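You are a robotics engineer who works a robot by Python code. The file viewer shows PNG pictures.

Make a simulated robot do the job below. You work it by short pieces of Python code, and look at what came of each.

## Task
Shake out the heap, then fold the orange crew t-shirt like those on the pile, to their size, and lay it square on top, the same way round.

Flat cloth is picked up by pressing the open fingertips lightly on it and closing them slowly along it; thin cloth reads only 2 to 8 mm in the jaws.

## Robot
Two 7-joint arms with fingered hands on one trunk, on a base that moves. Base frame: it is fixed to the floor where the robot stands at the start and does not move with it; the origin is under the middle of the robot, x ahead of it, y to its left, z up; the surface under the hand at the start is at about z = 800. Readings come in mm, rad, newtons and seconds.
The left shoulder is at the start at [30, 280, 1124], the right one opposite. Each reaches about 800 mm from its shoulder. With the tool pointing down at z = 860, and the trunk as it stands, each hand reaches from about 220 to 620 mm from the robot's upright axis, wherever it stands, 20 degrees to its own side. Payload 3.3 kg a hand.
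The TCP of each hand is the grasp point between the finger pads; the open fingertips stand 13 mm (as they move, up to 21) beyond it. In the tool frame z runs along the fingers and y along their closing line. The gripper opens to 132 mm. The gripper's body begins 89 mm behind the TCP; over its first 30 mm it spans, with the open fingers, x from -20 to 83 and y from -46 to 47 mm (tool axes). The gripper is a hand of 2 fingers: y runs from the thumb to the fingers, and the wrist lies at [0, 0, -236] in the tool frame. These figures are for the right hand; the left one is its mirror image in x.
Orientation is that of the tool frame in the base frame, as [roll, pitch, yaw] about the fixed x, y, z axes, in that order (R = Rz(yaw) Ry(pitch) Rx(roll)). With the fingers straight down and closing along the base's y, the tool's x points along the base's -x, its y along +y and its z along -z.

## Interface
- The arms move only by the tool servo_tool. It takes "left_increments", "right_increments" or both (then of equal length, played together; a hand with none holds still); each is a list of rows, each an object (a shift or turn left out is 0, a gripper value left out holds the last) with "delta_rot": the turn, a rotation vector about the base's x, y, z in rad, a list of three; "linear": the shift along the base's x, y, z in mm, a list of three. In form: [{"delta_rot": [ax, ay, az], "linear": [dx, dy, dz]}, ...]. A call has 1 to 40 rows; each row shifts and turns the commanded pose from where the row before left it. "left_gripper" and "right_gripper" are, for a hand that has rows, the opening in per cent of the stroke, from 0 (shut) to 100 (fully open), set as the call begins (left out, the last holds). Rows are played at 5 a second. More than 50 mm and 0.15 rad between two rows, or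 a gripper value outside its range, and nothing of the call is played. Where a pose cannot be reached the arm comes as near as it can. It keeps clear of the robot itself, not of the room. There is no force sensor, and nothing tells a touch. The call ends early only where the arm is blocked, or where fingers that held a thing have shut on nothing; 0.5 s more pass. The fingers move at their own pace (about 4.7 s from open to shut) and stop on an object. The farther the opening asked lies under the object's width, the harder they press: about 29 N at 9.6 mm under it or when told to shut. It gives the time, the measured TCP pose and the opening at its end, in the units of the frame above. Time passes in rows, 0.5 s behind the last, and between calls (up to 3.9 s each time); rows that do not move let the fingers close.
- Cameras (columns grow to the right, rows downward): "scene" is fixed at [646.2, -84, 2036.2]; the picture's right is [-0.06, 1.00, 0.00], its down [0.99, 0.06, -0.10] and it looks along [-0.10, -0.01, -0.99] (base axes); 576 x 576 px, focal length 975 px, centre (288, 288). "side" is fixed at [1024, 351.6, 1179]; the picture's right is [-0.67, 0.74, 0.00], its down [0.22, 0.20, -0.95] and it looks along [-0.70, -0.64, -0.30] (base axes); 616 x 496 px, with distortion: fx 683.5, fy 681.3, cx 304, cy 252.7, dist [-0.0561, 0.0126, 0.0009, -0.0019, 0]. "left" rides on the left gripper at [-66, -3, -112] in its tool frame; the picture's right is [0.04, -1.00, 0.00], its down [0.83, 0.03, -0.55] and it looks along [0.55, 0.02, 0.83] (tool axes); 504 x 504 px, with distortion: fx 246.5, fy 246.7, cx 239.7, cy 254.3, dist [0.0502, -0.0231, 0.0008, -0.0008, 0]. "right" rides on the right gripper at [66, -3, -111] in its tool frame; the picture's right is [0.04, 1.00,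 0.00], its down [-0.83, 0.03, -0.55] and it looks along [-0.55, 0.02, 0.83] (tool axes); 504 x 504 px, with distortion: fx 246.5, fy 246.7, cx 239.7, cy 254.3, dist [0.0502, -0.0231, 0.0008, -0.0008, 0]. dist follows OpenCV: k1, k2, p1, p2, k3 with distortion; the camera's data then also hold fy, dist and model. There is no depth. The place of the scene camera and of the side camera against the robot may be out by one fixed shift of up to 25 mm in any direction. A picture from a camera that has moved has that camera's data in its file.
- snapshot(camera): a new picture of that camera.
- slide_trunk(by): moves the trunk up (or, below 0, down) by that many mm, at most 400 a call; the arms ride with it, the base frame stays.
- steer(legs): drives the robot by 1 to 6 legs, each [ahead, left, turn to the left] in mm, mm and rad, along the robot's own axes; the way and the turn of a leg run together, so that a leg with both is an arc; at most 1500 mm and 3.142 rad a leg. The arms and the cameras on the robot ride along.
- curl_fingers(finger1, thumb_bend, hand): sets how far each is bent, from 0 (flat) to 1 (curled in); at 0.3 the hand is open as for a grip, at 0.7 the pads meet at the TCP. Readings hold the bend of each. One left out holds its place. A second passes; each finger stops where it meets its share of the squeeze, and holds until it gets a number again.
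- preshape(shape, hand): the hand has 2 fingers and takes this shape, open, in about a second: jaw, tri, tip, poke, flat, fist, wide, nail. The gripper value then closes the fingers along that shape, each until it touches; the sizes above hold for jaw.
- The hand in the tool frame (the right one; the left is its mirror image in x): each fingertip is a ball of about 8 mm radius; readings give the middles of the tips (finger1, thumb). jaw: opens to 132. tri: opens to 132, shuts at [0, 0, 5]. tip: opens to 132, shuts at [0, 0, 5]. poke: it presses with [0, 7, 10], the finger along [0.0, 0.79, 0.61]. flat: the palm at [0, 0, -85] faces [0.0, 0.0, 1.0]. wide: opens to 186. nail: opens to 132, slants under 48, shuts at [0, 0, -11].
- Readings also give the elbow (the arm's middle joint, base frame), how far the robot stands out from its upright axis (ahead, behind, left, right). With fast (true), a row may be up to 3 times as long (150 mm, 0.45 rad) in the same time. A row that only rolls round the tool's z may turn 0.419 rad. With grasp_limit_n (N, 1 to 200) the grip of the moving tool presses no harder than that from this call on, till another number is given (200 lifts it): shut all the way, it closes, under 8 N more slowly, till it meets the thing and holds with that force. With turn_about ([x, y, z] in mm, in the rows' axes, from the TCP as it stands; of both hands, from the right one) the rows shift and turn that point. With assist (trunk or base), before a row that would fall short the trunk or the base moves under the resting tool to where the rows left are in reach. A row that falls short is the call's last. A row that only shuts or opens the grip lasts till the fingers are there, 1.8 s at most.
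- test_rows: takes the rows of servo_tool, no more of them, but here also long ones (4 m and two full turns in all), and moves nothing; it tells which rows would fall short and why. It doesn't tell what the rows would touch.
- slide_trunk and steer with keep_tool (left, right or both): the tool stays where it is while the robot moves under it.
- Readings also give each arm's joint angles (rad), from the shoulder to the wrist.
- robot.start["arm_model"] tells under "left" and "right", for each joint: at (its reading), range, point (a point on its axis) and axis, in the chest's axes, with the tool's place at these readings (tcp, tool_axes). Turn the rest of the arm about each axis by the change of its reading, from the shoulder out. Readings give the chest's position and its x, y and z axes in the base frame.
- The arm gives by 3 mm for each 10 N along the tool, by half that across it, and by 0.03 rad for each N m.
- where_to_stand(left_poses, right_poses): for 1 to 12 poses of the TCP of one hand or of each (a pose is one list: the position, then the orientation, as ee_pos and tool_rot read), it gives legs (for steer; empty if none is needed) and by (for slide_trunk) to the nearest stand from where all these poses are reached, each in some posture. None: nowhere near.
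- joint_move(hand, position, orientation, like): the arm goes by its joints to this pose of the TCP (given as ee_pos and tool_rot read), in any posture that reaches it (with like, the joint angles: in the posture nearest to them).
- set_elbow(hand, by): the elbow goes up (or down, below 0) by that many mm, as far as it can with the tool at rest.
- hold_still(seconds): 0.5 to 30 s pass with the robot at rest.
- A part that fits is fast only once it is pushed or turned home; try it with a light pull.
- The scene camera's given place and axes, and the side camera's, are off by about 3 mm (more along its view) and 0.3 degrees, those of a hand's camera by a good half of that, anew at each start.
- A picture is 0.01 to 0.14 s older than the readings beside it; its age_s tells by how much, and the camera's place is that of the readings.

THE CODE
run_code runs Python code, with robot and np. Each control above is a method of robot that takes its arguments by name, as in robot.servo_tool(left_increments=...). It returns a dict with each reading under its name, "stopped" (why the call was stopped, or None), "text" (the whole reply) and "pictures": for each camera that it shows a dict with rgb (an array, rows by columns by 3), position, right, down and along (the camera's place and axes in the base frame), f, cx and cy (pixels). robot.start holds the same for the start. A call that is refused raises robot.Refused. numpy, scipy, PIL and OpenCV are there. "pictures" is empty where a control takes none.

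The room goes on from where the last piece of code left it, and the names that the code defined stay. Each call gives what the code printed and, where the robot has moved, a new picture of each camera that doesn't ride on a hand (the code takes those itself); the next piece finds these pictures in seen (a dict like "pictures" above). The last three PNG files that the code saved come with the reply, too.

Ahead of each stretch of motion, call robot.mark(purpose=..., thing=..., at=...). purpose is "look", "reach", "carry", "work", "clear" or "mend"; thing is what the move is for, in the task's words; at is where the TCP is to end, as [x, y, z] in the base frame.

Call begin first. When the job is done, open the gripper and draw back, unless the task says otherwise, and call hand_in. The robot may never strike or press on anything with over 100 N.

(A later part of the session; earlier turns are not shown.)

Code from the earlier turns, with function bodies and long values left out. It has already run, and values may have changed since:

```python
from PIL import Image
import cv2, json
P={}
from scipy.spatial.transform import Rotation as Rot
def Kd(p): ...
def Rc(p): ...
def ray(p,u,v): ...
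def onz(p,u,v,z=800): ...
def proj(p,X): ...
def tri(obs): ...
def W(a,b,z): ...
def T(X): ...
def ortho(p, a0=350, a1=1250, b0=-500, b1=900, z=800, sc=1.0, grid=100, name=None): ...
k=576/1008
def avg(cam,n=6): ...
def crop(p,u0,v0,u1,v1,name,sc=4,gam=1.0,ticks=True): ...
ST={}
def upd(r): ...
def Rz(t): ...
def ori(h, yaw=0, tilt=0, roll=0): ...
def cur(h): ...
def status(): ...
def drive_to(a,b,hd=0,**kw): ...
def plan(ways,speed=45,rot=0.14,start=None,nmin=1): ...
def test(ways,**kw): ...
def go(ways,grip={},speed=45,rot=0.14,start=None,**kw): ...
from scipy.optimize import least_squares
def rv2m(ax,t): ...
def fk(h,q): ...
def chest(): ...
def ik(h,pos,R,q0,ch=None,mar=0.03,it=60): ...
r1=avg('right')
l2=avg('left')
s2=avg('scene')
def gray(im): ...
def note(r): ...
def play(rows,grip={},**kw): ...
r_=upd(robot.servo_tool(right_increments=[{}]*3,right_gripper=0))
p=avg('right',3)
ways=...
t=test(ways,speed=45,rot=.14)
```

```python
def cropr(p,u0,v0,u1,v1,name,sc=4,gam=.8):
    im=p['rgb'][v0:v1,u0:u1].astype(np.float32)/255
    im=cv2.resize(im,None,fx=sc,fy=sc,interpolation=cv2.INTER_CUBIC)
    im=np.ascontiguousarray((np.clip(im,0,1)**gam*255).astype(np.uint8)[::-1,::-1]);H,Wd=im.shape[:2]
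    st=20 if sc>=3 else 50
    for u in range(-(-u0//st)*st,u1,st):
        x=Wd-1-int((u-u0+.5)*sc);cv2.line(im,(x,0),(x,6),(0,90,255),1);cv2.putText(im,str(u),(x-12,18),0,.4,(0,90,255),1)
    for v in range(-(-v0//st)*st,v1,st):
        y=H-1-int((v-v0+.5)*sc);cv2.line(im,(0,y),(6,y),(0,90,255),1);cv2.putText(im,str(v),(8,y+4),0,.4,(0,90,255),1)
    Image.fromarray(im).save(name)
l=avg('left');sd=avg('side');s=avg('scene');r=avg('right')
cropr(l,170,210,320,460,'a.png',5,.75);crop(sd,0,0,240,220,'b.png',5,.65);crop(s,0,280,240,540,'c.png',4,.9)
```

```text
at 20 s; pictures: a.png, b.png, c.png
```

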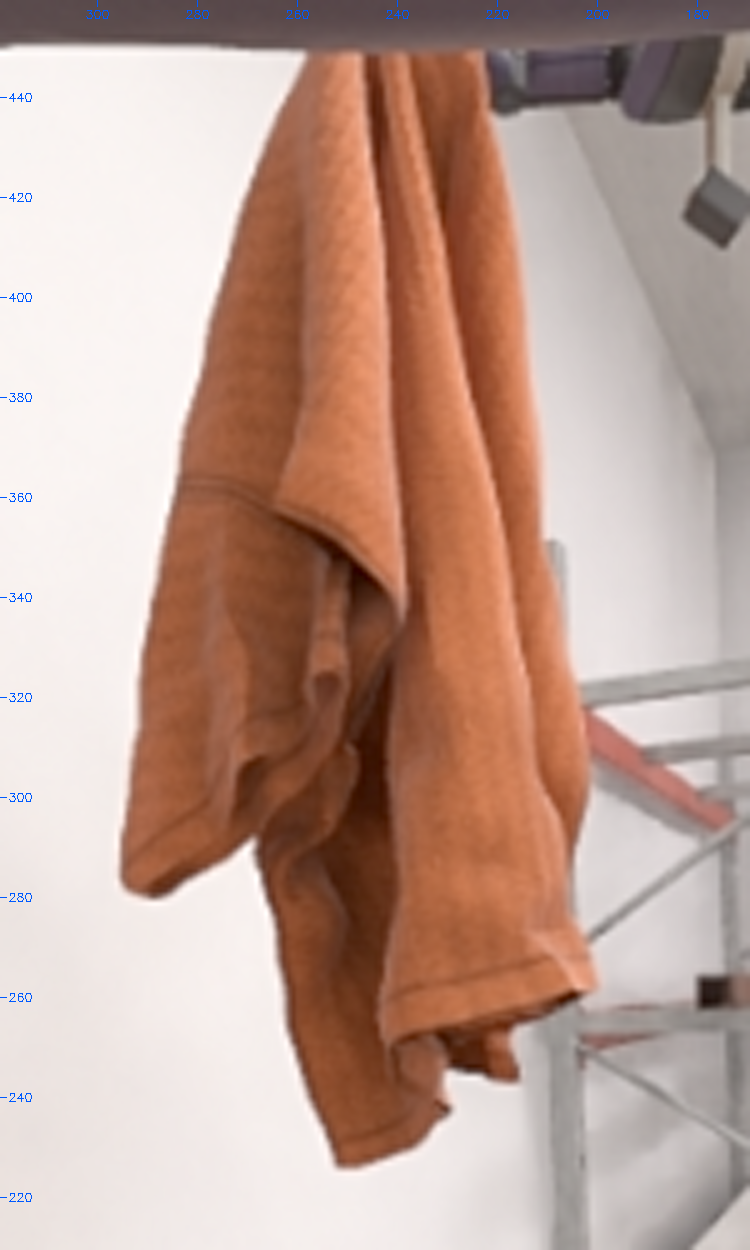

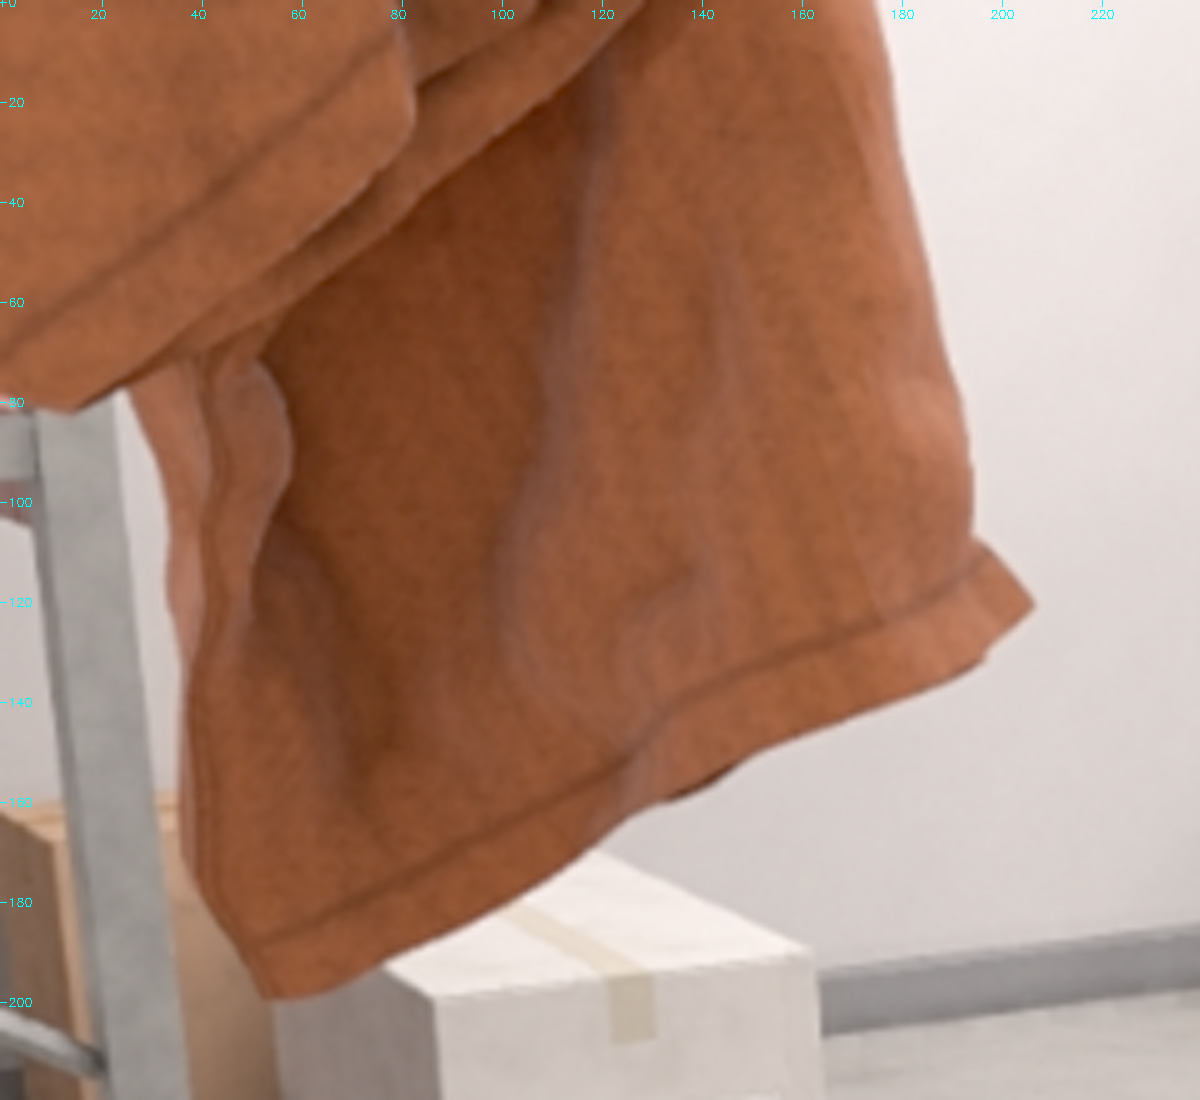

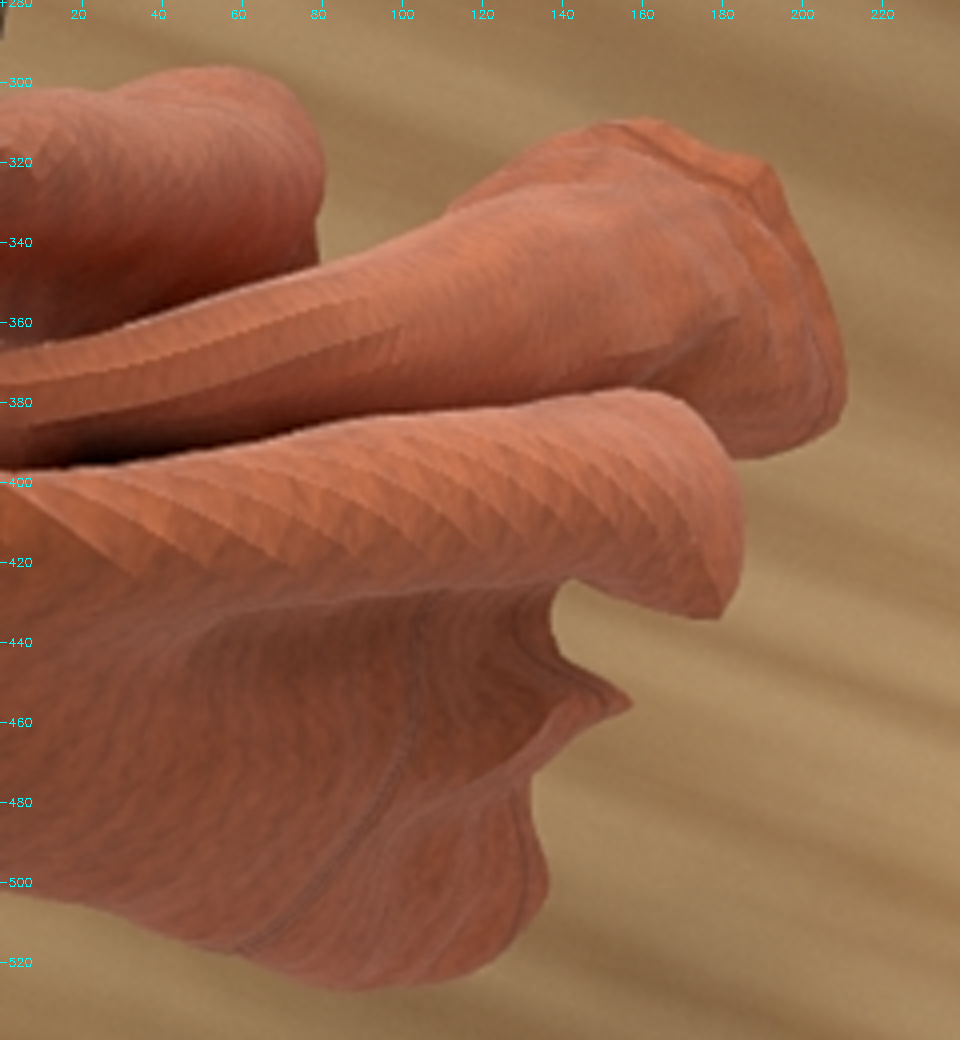

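```python
for n,ob in {'hemcorner':[(l,251,226),(sd,55,199)],'hem near':[(l,200,261),(sd,206,120),(s,193,320)],'cuff low':[(l,290,280),(sd,10,81)],'armhole far':[(l,283,362),(s,60,517)],'cuff far':[(l,294,283),(s,120,518)],'cuff pt':[(l,272,298),(sd,82,22),(s,157,455)],'arm mid':[(l,264,360),(s,178,433)]}.items():
    X,e=tri(ob);print(n,T(X),e)
cropr(r,0,0,504,504,'a.png',2)
cropr(l,225,260,305,400,'b.png',8,.75)
print([T(onz(r1,u,v,0))[:2] for u,v in [(55,82),(60,180),(30,197),(30,5)]], 'wall',T(onz(r1,170,238,0)),T(onz(r1,10,230,0)))
```

```text
hemcorner [ 748.  -104.1 1017.9] [8.6, 8.6]
hem near [ 611.3  -28.2 1094.8] [9.4, 9.4, 2.8]
cuff low [ 793.1  -25.5 1139.7] [9.1, 9.1]
armhole far [ 787.6  -51.2 1302.8] [1.8, 1.8]
cuff far [ 805.6  -27.7 1137.8] [0.2, 0.2]
cuff pt [ 737.    -8.6 1178.3] [18.2, 18.3, 1.2]
arm mid [ 707.7    9.7 1262.6] [0.4, 0.4]
[array([  494.3, -1051.6]), array([  894.3, -1177.8]), array([  987.8, -1359.4]), array([  262.7, -1060.1])] wall [1206.1 -683.2    0. ] [ 1183.  -1547.7     0. ]
at 20 s; pictures: a.png, b.png
```

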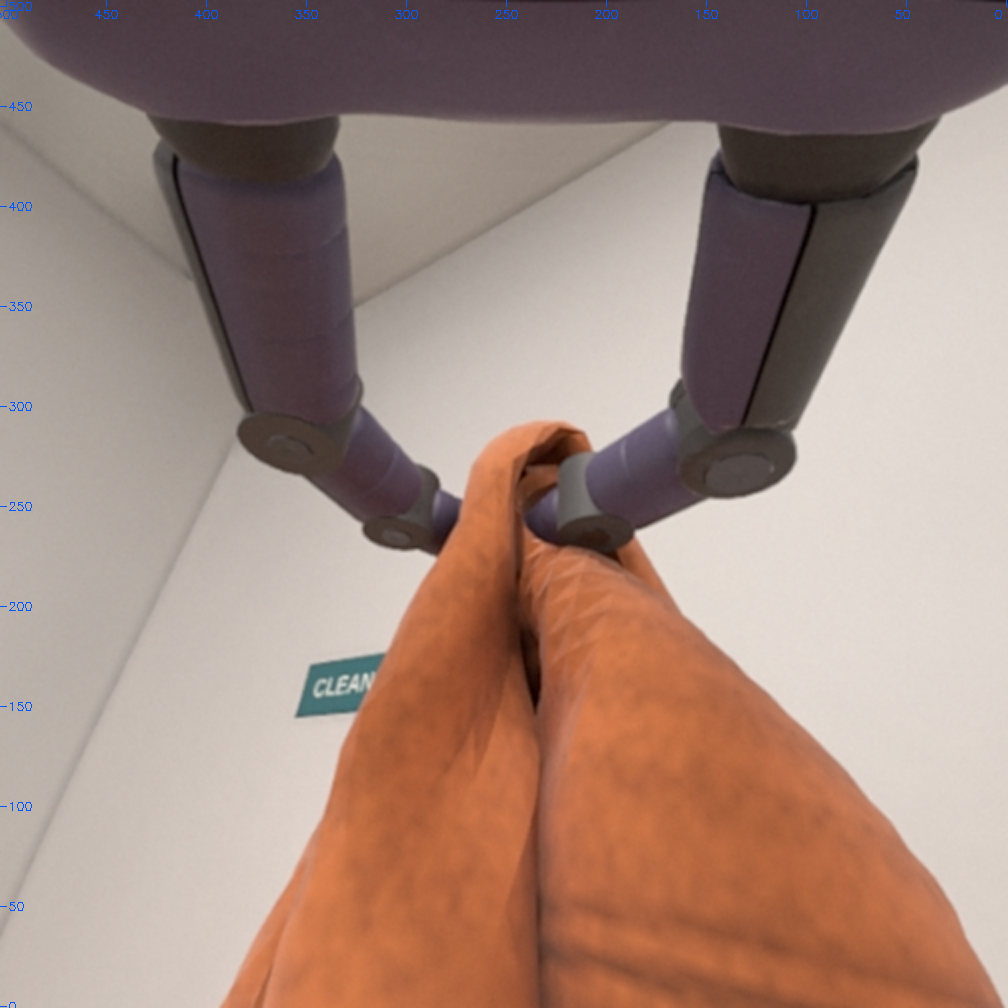

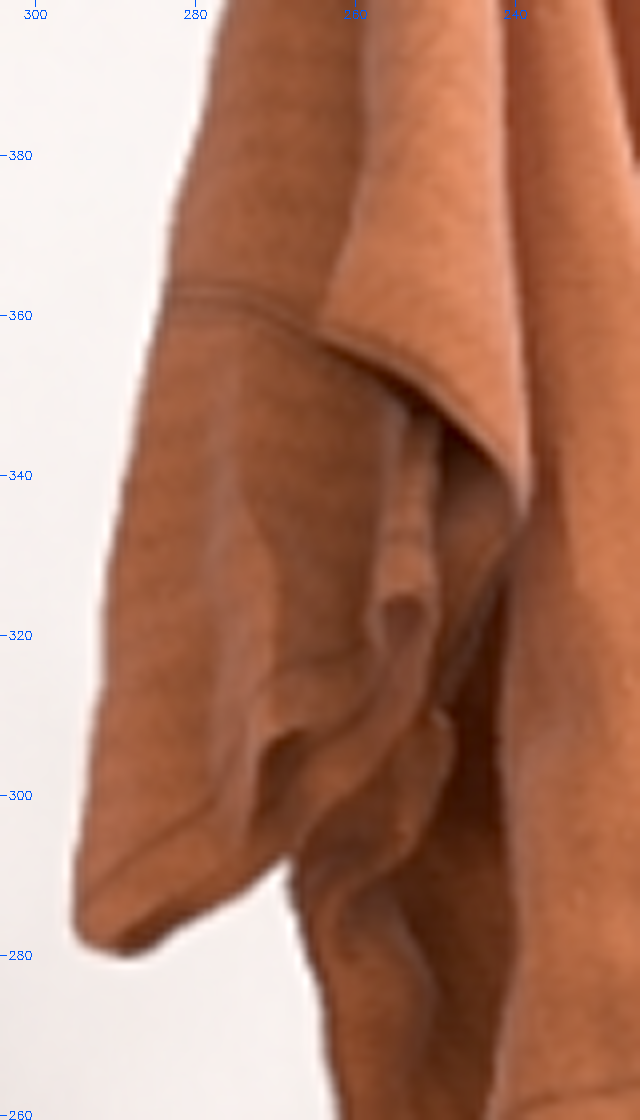

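```python
def tips(h,st=None):
    st=st or ST;p=np.array(st[h+'_ee_pos']);R=Rot.from_euler('xyz',st[h+'_tool_rot']).as_matrix()
    return [p+R@np.array(t) for t in st[h+'_fingertips']]
def mk(p,pts,box,name,sc=5):
    q=dict(p);u0,v0,u1,v1=box
    im=crop(p,*box,name,sc,.7)
    for u,v in proj(p,pts): cv2.circle(im,(int((u-u0+.5)*sc),int((v-v0+.5)*sc)),4,(0,255,0),-1)
    Image.fromarray(im).save(name)
print(proj(P['side'],tips('left',robot.start)+tips('right',robot.start)),proj(sd,tips('left')),proj(s,tips('left')))
mk(P['side'],tips('left',robot.start)+tips('right',robot.start),(250,30,520,230),'a.png',4)
mk(sd,tips('left'),(400,130,540,240),'b.png',6)
mk(s,tips('left'),(476,250,576,460),'c.png',5)
```

```text
[[613.3 232. ]
 [468.5 206.4]
 [352.9  89.7]
 [266.7  84.9]] [[507.7 178.7]
 [436.2 217.1]] [[496.1 280.6]
 [517.6 431.4]]
at 20 s; pictures: a.png, b.png, c.png
```

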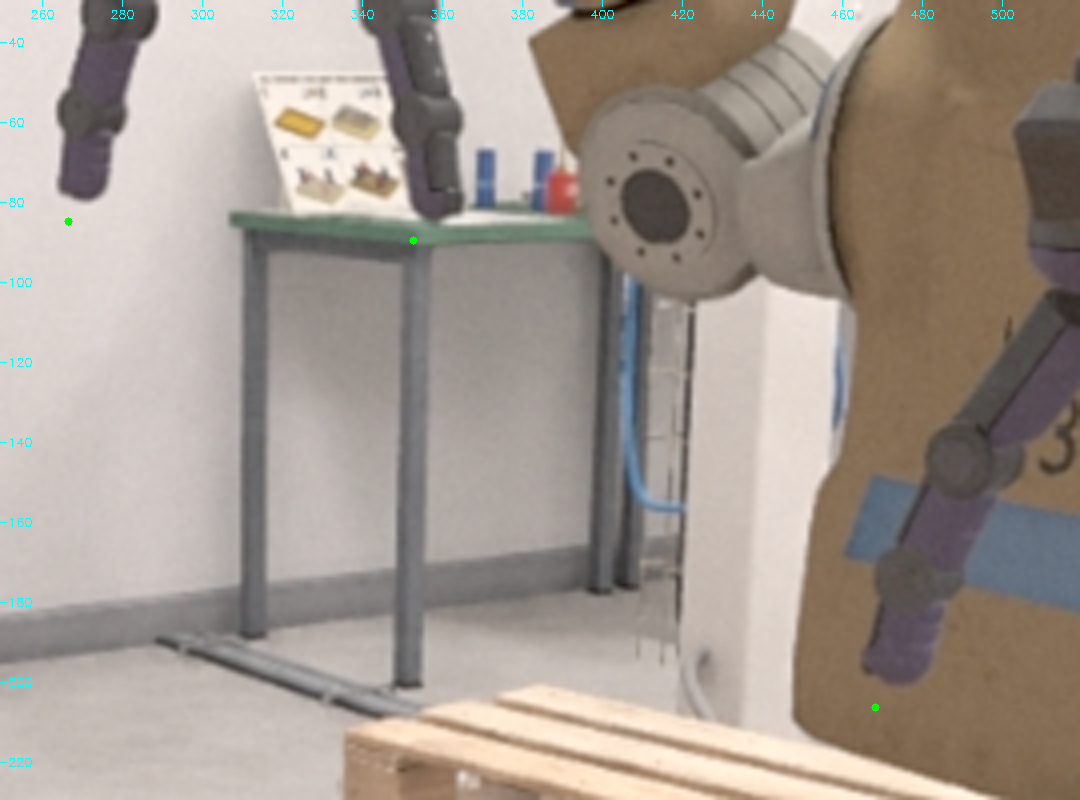

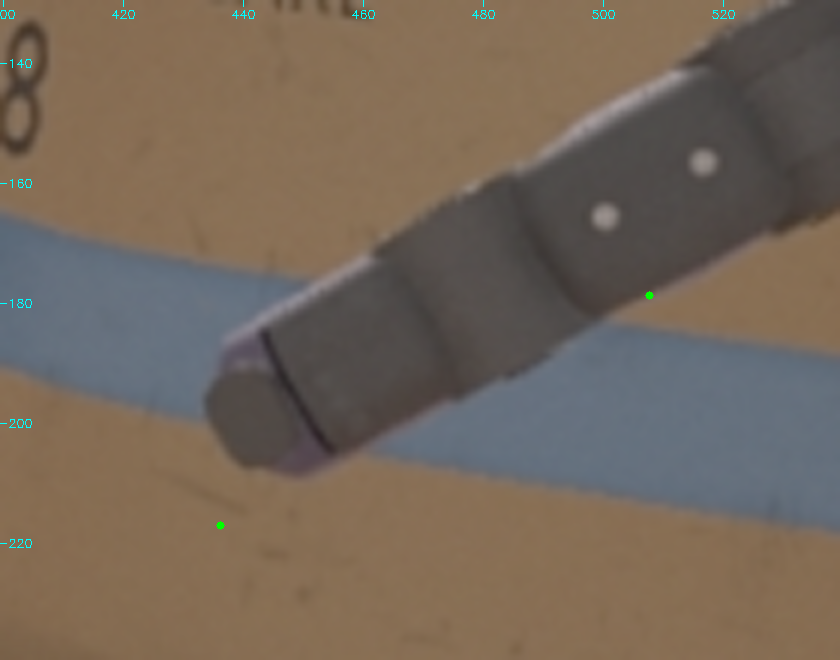

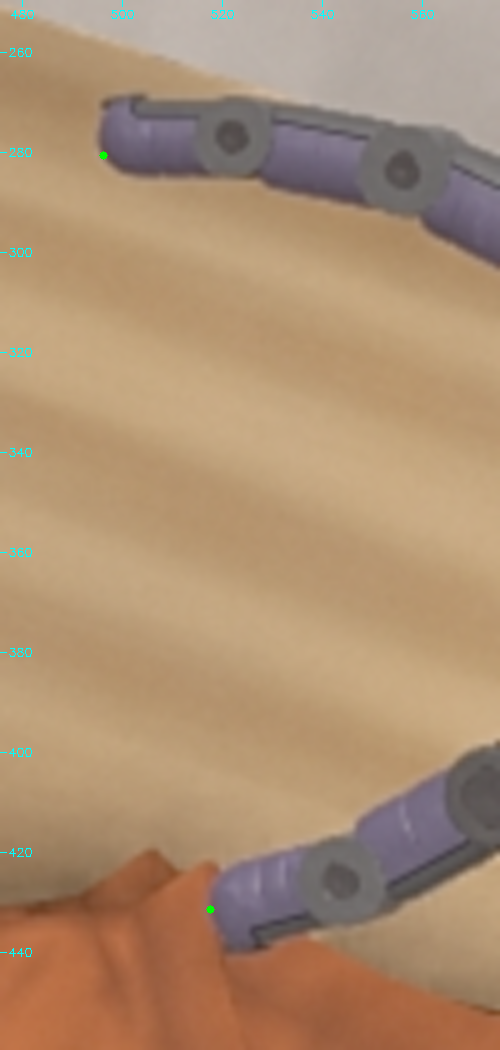

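```python
tl0=tips('left',robot.start);tr0=tips('right',robot.start);tl=tips('left')
obs=[('side',tl0[1],(474.5,193)),('side',tr0[0],(359,77.5)),('side',tr0[1],(270.5,73)),('side',tl[1],(447,196)),('scene',tl[0],(503,277)),('scene',tl[1],(525,431)),
     ('scene',tl0[1],(690*k+3,268*k-1)),('scene',tl0[0],(943*k,283*k)),('scene',tr0[0],(381*k,138*k)),('scene',tr0[1],(102*k,120*k))]
def shifted(p,d): q=dict(p);q['position']=np.array(p['position'])+d;return q
def res(x):
    return np.concatenate([proj(shifted(P[c],x[:3]+(x[3:] if c=='side' else -x[3:])),X)[0]-uv for c,X,uv in obs]+[x[3:]/2.])
f=least_squares(res,np.zeros(6));print(f.x,f.fun)
SH={'side':f.x[:3]+f.x[3:],'scene':f.x[:3]-f.x[3:]}
_avg=avg
def avg(cam,n=6):
    p=_avg(cam,n);return shifted(p,SH[cam]) if cam in SH else p
s=avg('scene');sd=avg('side')
for n,ob in {'hemcorner':[(l,251,226),(sd,55,199)],'hem near':[(l,200,261),(sd,206,120),(s,193,320)],'cuff low':[(l,290,280),(sd,10,81)],'h2':[(l,230,238),(sd,128,162)],'h3':[(l,236,230),(sd,108,176)]}.items():
    X,e=tri(ob);print(n,T(X),e)
print('edge',T(onz(s,0,99)),T(onz(s,575,281)),T(onz(sd,230,264)),T(onz(sd,616,466)), T(onz(r1,153,8)),T(onz(r1,504,29)),T(onz(r1,194,363)),T(onz(l,93,164)),T(onz(l,308,187)))
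X,e=tri([(sd,230,264),(r1,153,8),(l,93,164),(P['right'],56,73)]);print('table corner',T(X),e)
X,e=tri([(shifted(s2,SH['scene']),517,423),(l2,186,113)]);print('collar tip',T(X),e)
```

```text
[  2.3  -4.3 -17.   -0.3  -1.1   2.8] [ 0.6  0.6 -1.3  0.2  0.   1.1  0.2 -1.1  0.9 -1.1  0.9 -1.2 -0.7  1.3
 -0.1  0.4 -2.2 -0.4  1.2  1.2 -0.1 -0.5  1.4]
hemcorner [ 751.2 -108.2 1010.6] [2.0, 2.0]
hem near [ 614.4  -29.9 1087.8] [5.4, 3.4, 3.8]
cuff low [ 795.8  -27.5 1132.8] [1.9, 1.9]
h2 [ 684.3  -73.5 1044.4] [4.3, 4.3]
h3 [ 702.5  -83.9 1028.3] [6.4, 6.4]
edge [ 413.9 -384.5  800. ] [414.  380.6 800. ] [ 409.3 -403.7  800. ] [385.5 309.  800. ] [ 409.8 -418.2  800. ] [411.   43.9 800. ] [1168.9 -420.3  800. ] [ 409.2 -401.3  800. ] [1156.  -394.5  800. ]
table corner [ 407.7 -418.3  795.6] [5.1, 1.7, 1.6, 4.3]
collar tip [604.8 351.2 840. ] [2.5, 2.5]
at 20 s; pictures: none, as the robot has not moved
```

```python
G=np.array([741,-101,1030.])
for yaw,tilt in [(-45,100),(-50,90),(-45,85)]:
    Rg=ori('left',yaw,tilt);d=T(Rg[:,2])
    ways=[{'left':(G-110*d+[0,0,-30],Rg)},{'left':(G,None),'v':25}]
    print(yaw,tilt);t=test(ways,speed=45,rot=.14)
```

```text
-45 100
every row is in reach
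left fingertips at the last pose, as now bent (base frame): [[631.0, -325.0, 1030.0], [760.0, -250.0, 1030.0]]
-50 90
every row is in reach
left fingertips at the last pose, as now bent (base frame): [[628.0, -320.0, 1030.0], [762.0, -256.0, 1030.0]]
-45 85
every row is in reach
left fingertips at the last pose, as now bent (base frame): [[631.0, -325.0, 1029.0], [760.0, -250.0, 1029.0]]
at 20 s; pictures: scene, side
```

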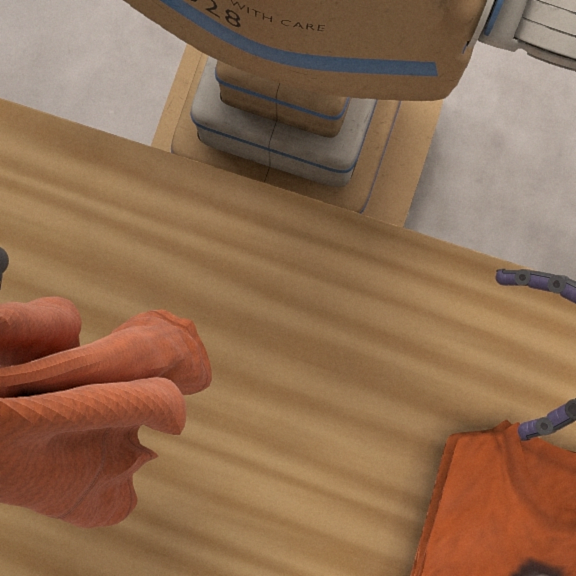

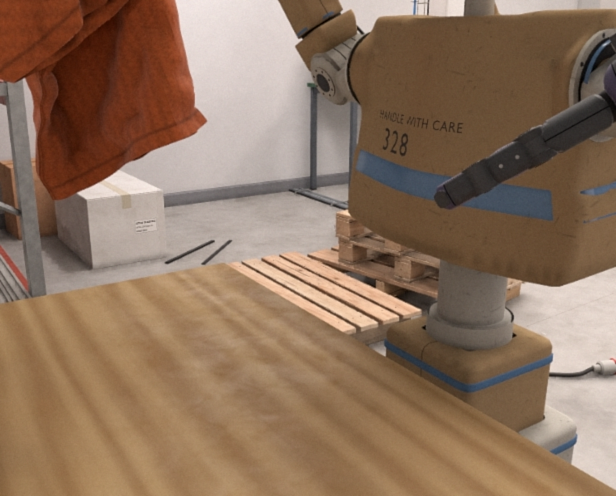

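```python
Rg=ori('left',-45,100);d=T(Rg[:,2])
robot.mark(purpose='reach',thing='t-shirt hem corner',at=W(*G).tolist())
go([{'left':((600,90,1000),ori('left',-52,88))},{'left':(G-100*d+[0,0,-10],Rg)}],grip={'left':65});status()
l3=avg('left',3);sd3=avg('side',3);cropr(l3,0,0,504,504,'a.png',2);crop(sd3,0,60,300,300,'b.png',4,.65)
```

```text
>> left joints allow a turn about the tool's z of: [2.443, -3.84]
left T [ 672.3  -31.5 1001.7] dir [0.69, -0.7, 0.17] close [-0.71, -0.7, 0.0] w 83.2 q [1.26, 0.62, -1.99, 2.04, 0.93, -0.38, -0.68] elbow [ 458.9  369.9 1023. ]
right T [ 690.1 -112.4 1499.4] dir [0.87, 0.5, -0.0] close [-0.5, 0.87, 0.0] w 0.0 q [2.75, 0.34, -1.65, 1.27, -0.82, 0.02, 0.83] elbow [ 343.8 -405.7 1379. ]
base [193.5 -52.1   0. ] -0.7 chest [ 207.2  -54.9 1122.8] trunk [-406.0, 355.0] t 23.2 stopped None
at 23 s; pictures: scene, side, a.png, b.png
```

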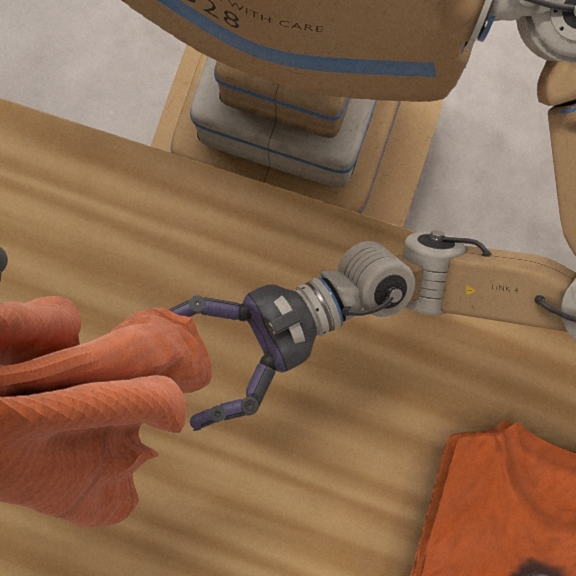

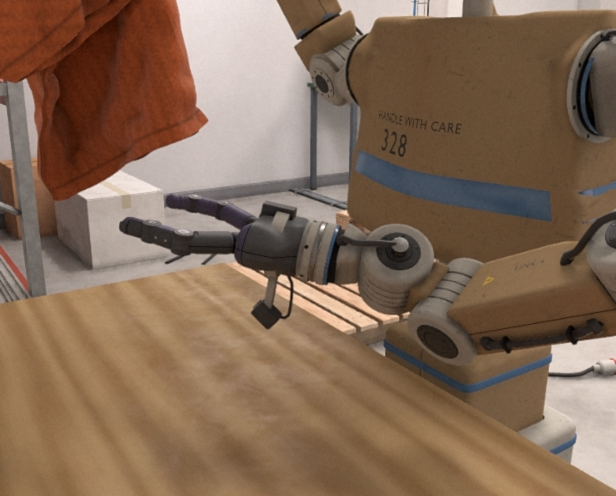

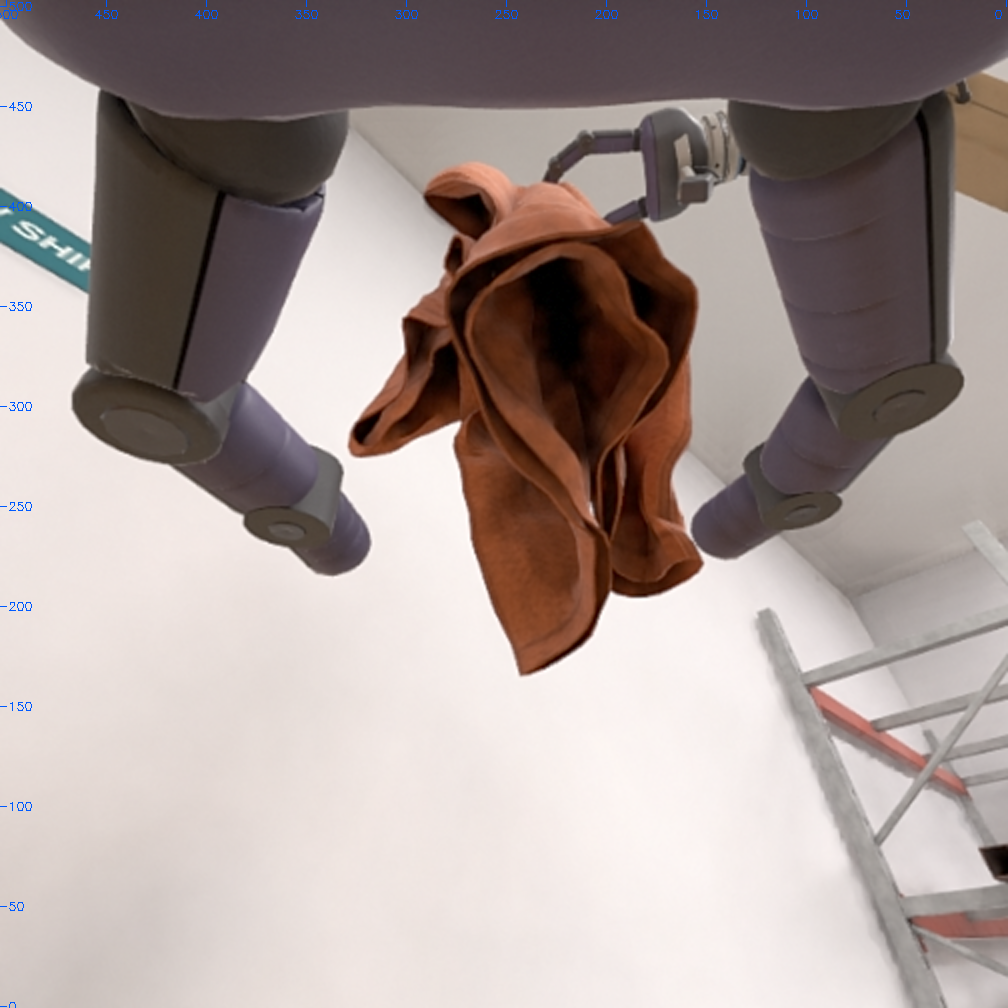

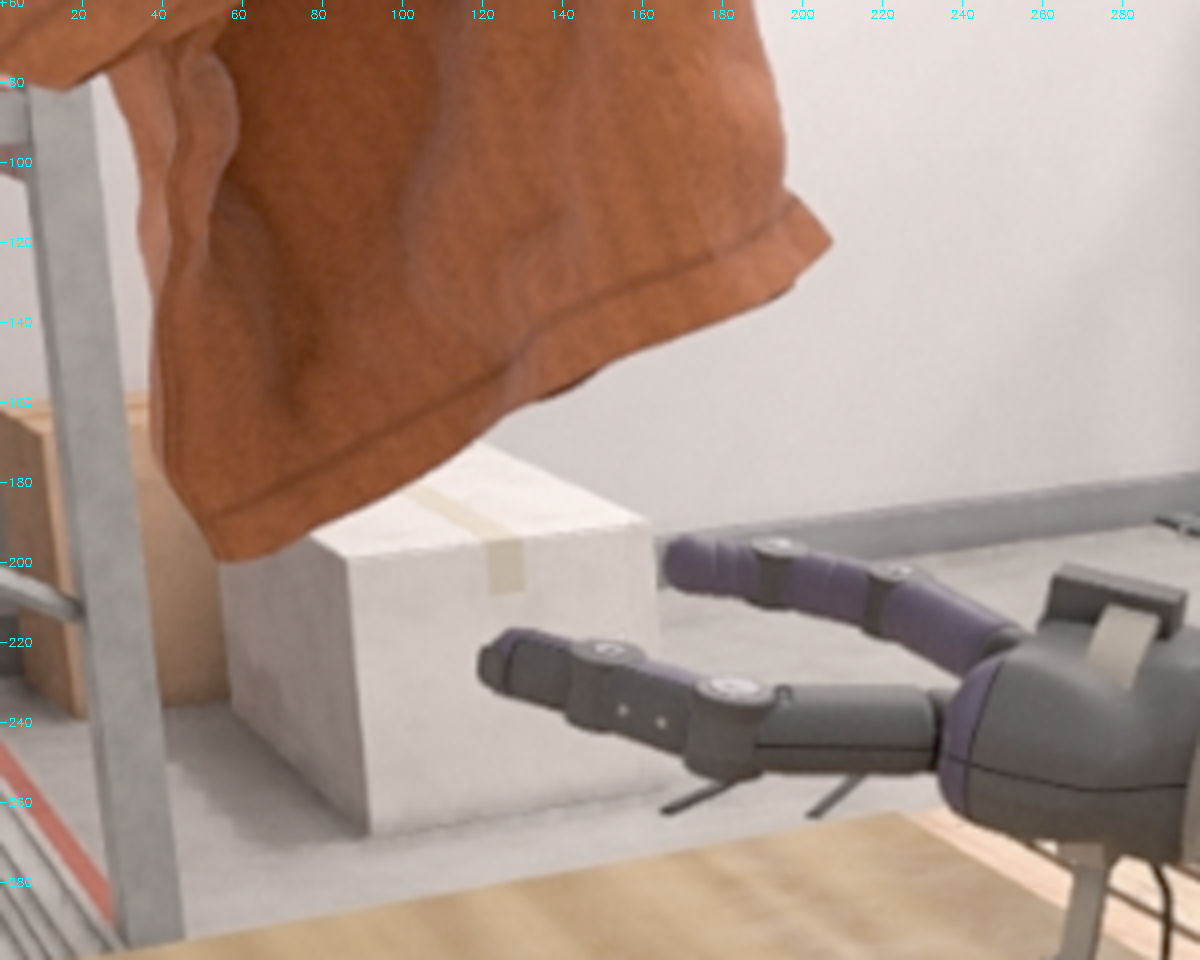

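```python
X,e=tri([(l3,241,166),(sd3,55,199),(l,251,226)]);print(T(X),e);C1=T(X)
X,e=tri([(l3,153,219),(l,216,244)]);print(T(X),e)
X,e=tri([(l3,204,190),(sd3,100,180)]);print(T(X),e)
G=C1+[-13,6,22];print(G)
robot.mark(purpose='reach',thing='t-shirt hem corner',at=W(*G).tolist())
go([{'left':(G,None),'v':22}],grip={'left':45})
r_=upd(robot.servo_tool(left_increments=[{}]*2,left_gripper=0));note(r_);status()
l4=avg('left',3);cropr(l4,0,0,504,504,'a.png',2);print(ST['left_fingertips'])
```

```text
[ 751.7 -107.7 1010.2] [1.3, 2.5, 1.6]
[ 679.2 -149.9 1046.4] [0.1, 0.1]
[ 707.7 -110.  1021.5] [6.7, 6.7]
[ 738.7 -101.7 1032.2]
>> left joints allow a turn about the tool's z of: [2.967, -4.189]
>> left joints allow a turn about the tool's z of: [2.967, -4.189]
left T [ 738.2 -100.7 1032.8] dir [0.69, -0.7, 0.17] close [-0.71, -0.71, 0.0] w 0.0 q [1.37, 0.38, -1.88, 1.71, 0.72, -0.45, -0.42] elbow [ 496.3  305.2 1046. ]
right T [ 690.4 -112.5 1499.3] dir [0.87, 0.5, -0.0] close [-0.5, 0.87, 0.0] w 0.0 q [2.75, 0.34, -1.65, 1.27, -0.81, 0.02, 0.83] elbow [ 344.  -406.7 1380. ]
base [193.5 -52.1   0. ] -0.7 chest [ 207.4  -55.  1124.2] trunk [-406.0, 355.0] t 28.7 stopped None
[[-0.7, 9.4, 7.0], [-0.2, -2.9, 4.5]]
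at 29 s; pictures: scene, side, a.png
```

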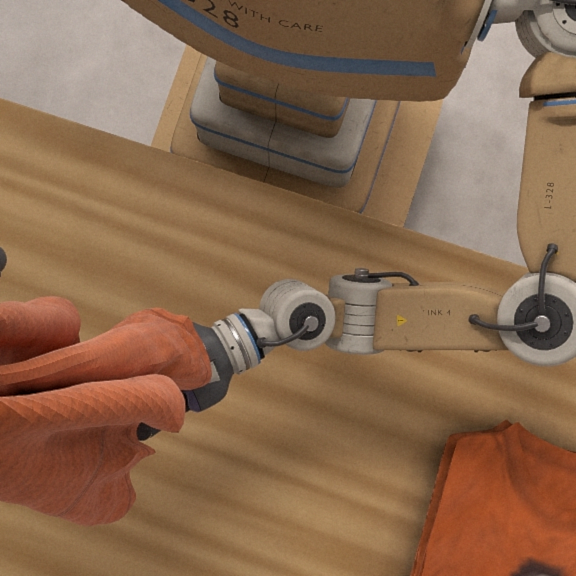

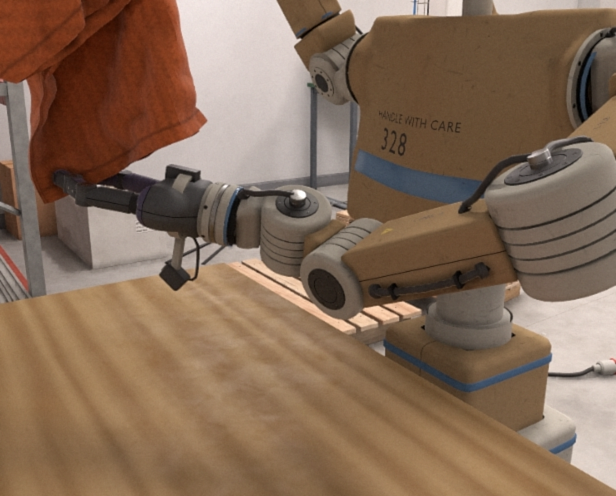

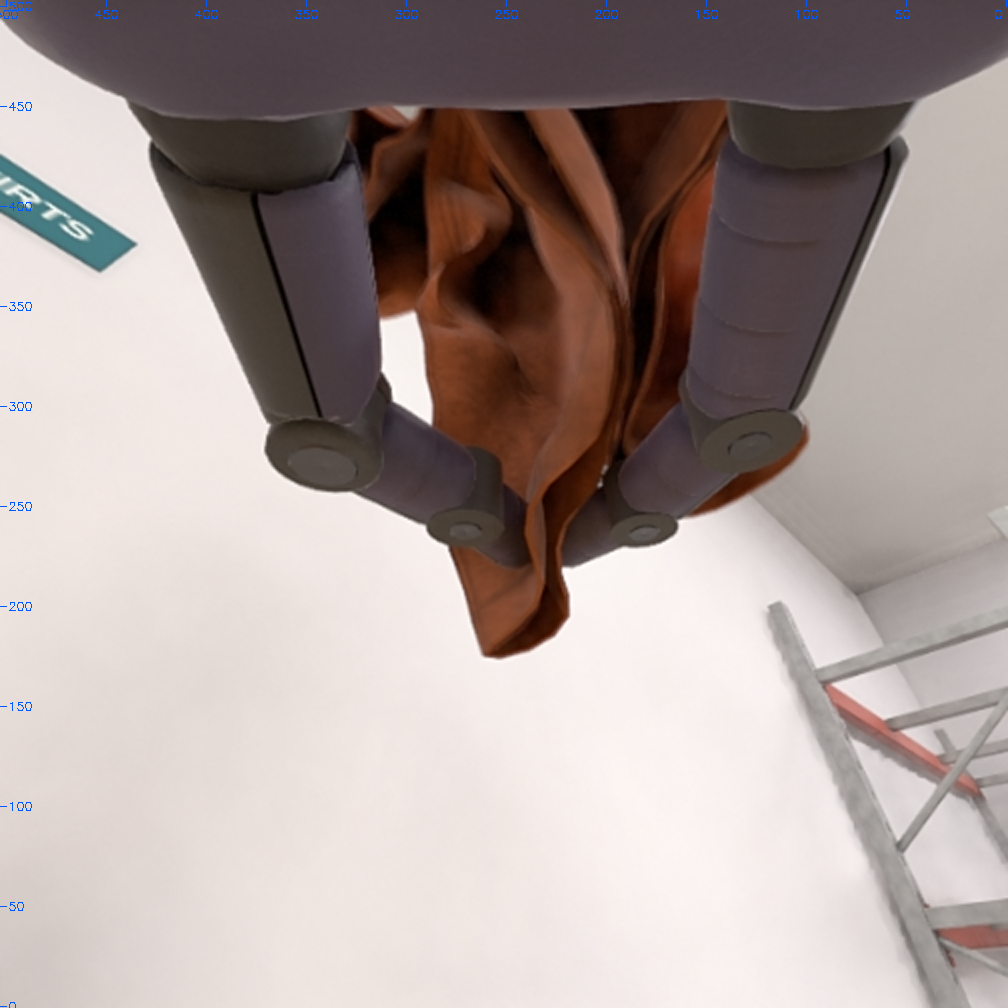

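```python
ways=[{'left':((730,40,1200),ori('left',-38,95)),'right':((680,-200,1400),ori('right',30,85))},
      {'left':((700,30,1500),ori('left',-30,90)),'right':((620,-250,1230),ori('right',35,70))}]
t=test(ways,speed=45,rot=.14)
if 'short' not in t['text']:
    robot.mark(purpose='work',thing='t-shirt',at=W(700,30,1700).tolist())
    go(ways)
    note(upd(robot.slide_trunk(by=200)))
    status()
```

```text
every row is in reach
left fingertips at the last pose, as now bent (base frame): [[684.0, -158.0, 1500.0], [691.0, -148.0, 1500.0]]
right fingertips at the last pose, as now bent (base frame): [[537.0, -382.0, 1228.0], [543.0, -399.0, 1228.0]]
>> left joints allow a turn about the tool's z of: [4.014, -2.967] | right joints allow a turn about the tool's z of: [2.094, -3.84]
left T [ 700.8   27.8 1699.5] dir [0.86, -0.5, 0.0] close [-0.5, -0.86, -0.0] w 0.0 q [2.39, 0.34, -1.04, 1.14, -1.14, -0.26, 0.41] elbow [ 400.1  297.9 1540. ]
right T [ 619.5 -251.8 1429.3] dir [0.77, 0.54, -0.34] close [-0.57, 0.82, 0.0] w 0.0 q [1.96, 1.0, -0.86, 2.21, -1.32, -0.0, 0.79] elbow [ 365.5 -569.5 1408. ]
base [193.5 -52.1   0. ] -0.7 chest [ 198.   -56.1 1323.5] trunk [-606.0, 155.0] t 35.8 stopped None
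at 36 s; pictures: scene, side
```

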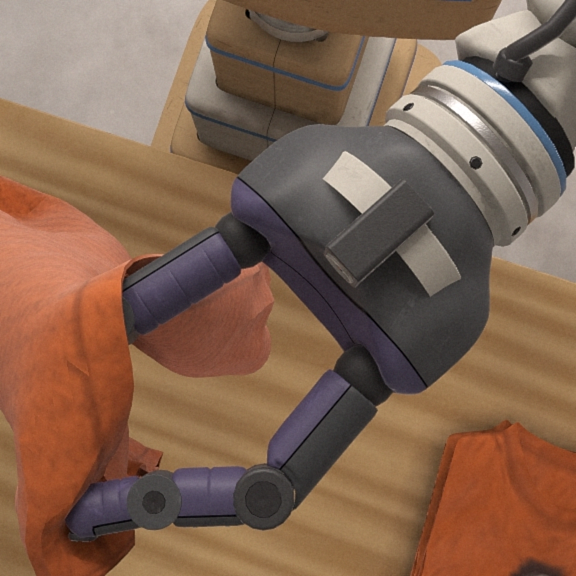

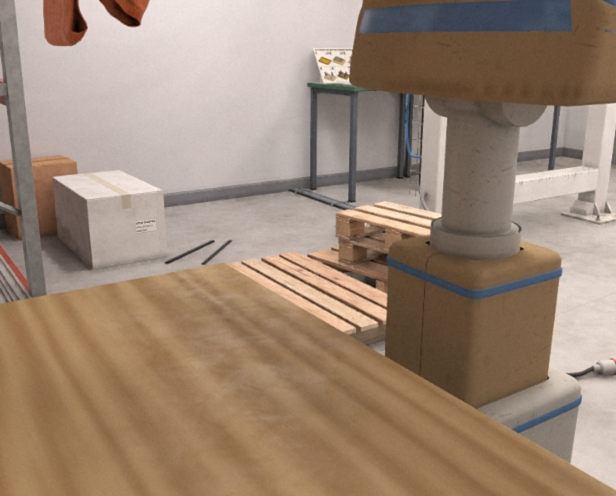

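```python
robot.mark(purpose='clear',thing='t-shirt',at=W(550,-310,1250).tolist())
ways=[{'right':(None,None),'n':3},{'right':((570,-290,1400),ori('right',45,60))},{'right':((560,-290,1230),ori('right',62,57))}]
t=test(ways,speed=45,rot=.14)
if 'short' not in t['text']:
    go(ways,grip={'right':80});status()
    note(upd(robot.hold_still(seconds=1)))
    r=avg('right',3);cropr(r,0,0,504,504,'a.png',2.4);l=avg('left',3);cropr(l,0,0,504,504,'b.png',1.5)
```

```text
every row is in reach
right fingertips at the last pose, as now bent (base frame): [[463.0, -406.0, 1228.0], [476.0, -419.0, 1228.0]]
>> right joints allow a turn about the tool's z of: [2.967, -2.967]
left T [ 700.7   27.5 1700.3] dir [0.86, -0.5, 0.0] close [-0.5, -0.86, -0.0] w 0.0 q [2.39, 0.34, -1.04, 1.13, -1.14, -0.26, 0.41] elbow [ 400.1  297.9 1540. ]
right T [ 560.6 -288.4 1231.4] dir [0.4, 0.74, -0.54] close [-0.88, 0.47, -0.01] w 105.0 q [1.54, 1.46, -1.15, 2.28, -0.82, 0.37, 0.04] elbow [ 268.7 -622.5 1334. ]
base [193.4 -52.2   0. ] -0.7 chest [ 197.5  -56.7 1323.6] trunk [-606.0, 155.0] t 40.2 stopped None
at 43 s; pictures: scene, side, a.png, b.png
```

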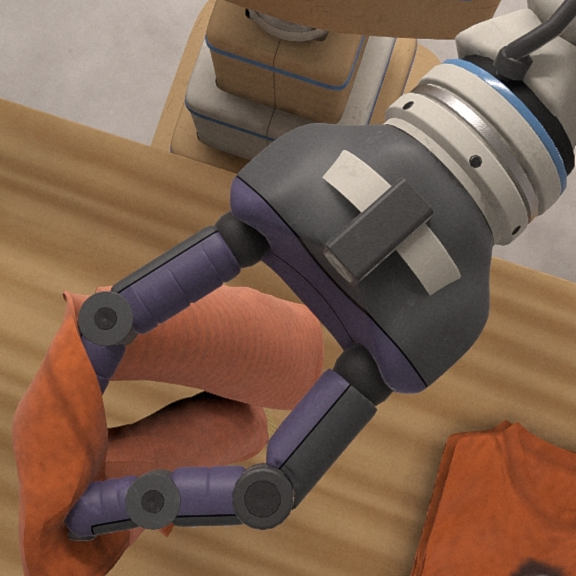

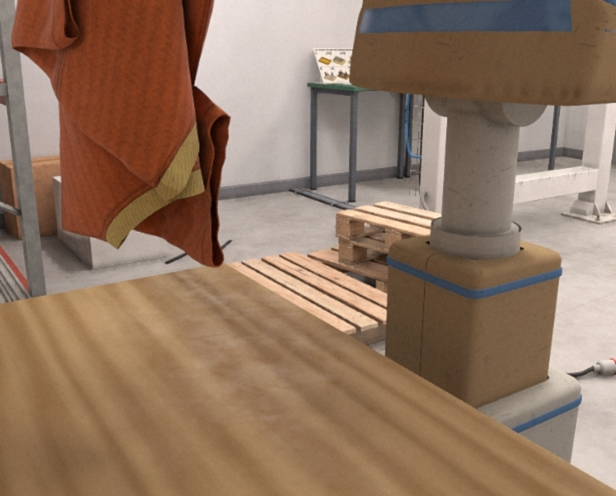

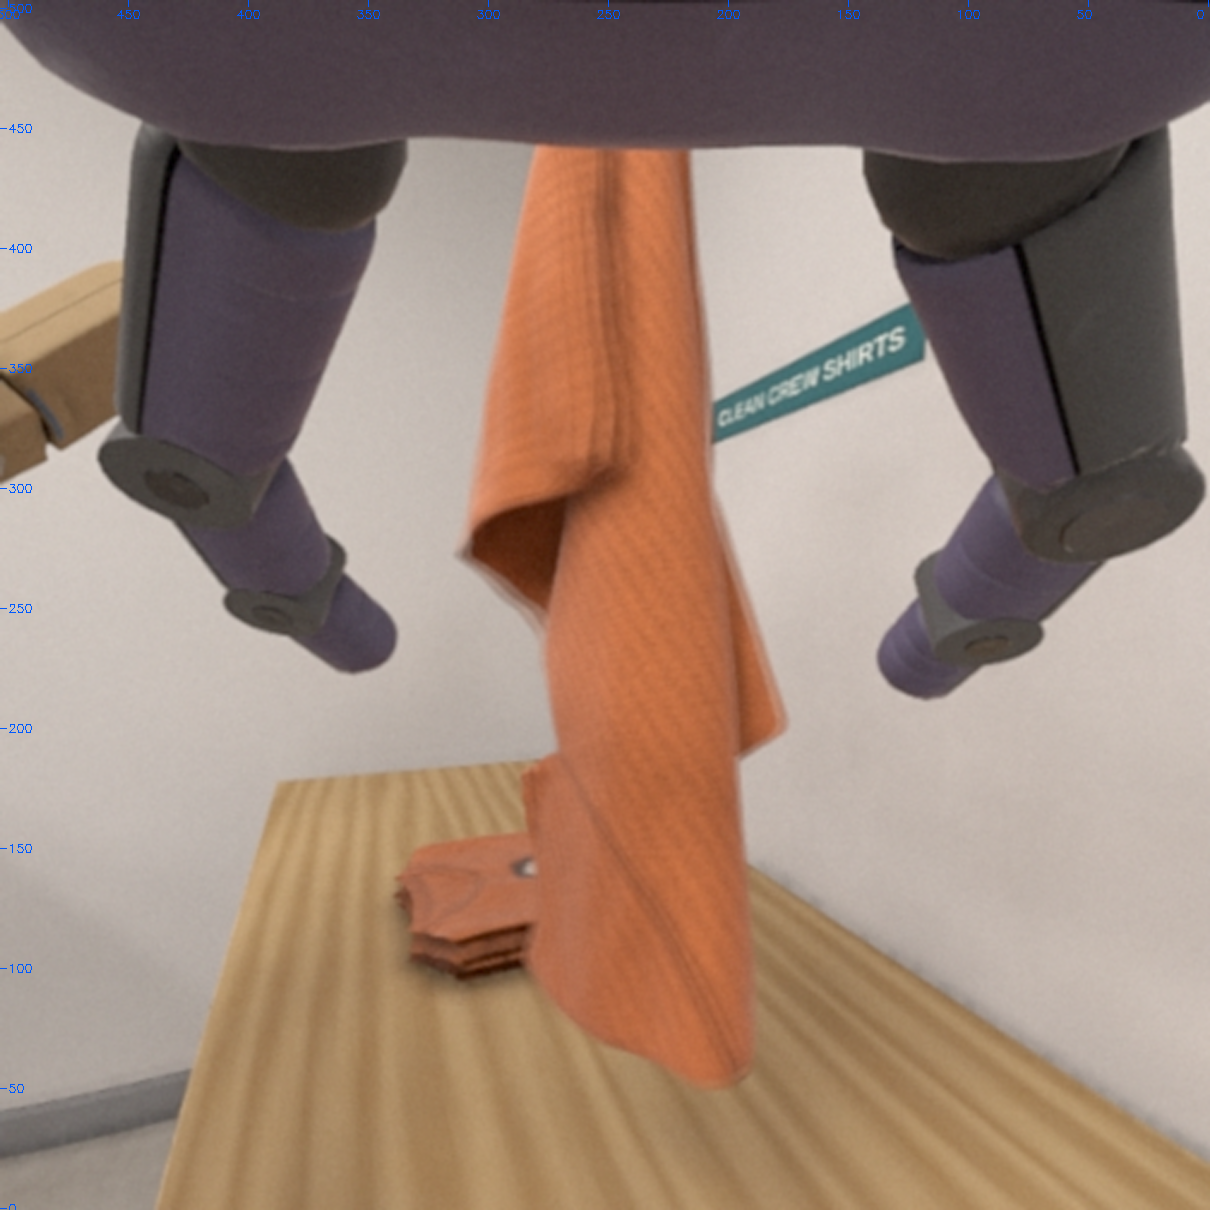

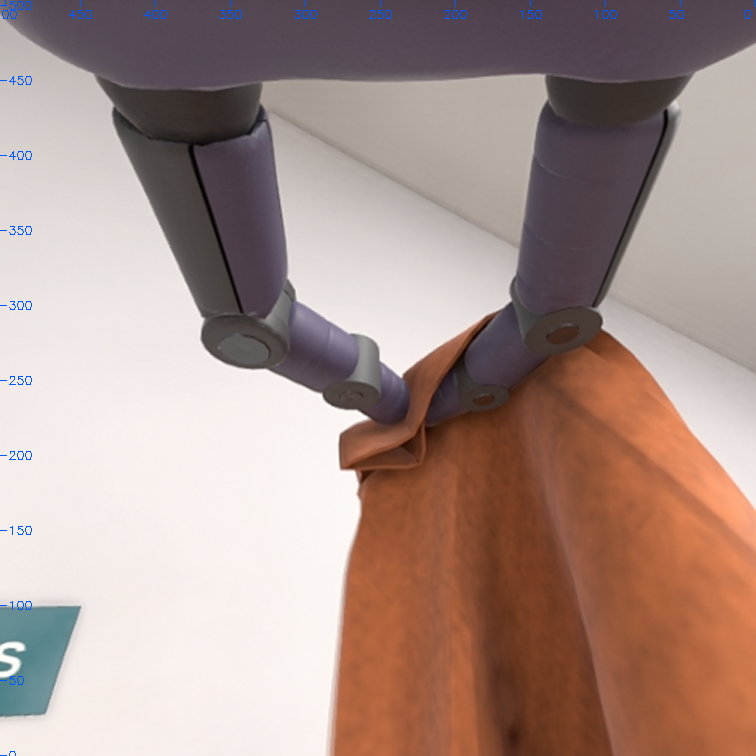

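```python
ps=[robot.snapshot(camera='right')['pictures']['right'] for _ in range(4)]
print([float(np.abs(ps[i]['rgb'].astype(float)-ps[0]['rgb']).mean()) for i in range(4)])
r=avg('right',2);sd=avg('side',2);s=avg('scene',2)
cropr(r,150,30,340,450,'a.png',3,.8);crop(sd,0,0,280,290,'b.png',4,.65);crop(s,0,240,380,576,'c.png',3,.9)
```

```text
[0.0, 4.70724678760393, 2.5321554547745024, 5.802424519190392]
at 47 s; pictures: a.png, b.png, c.png
```

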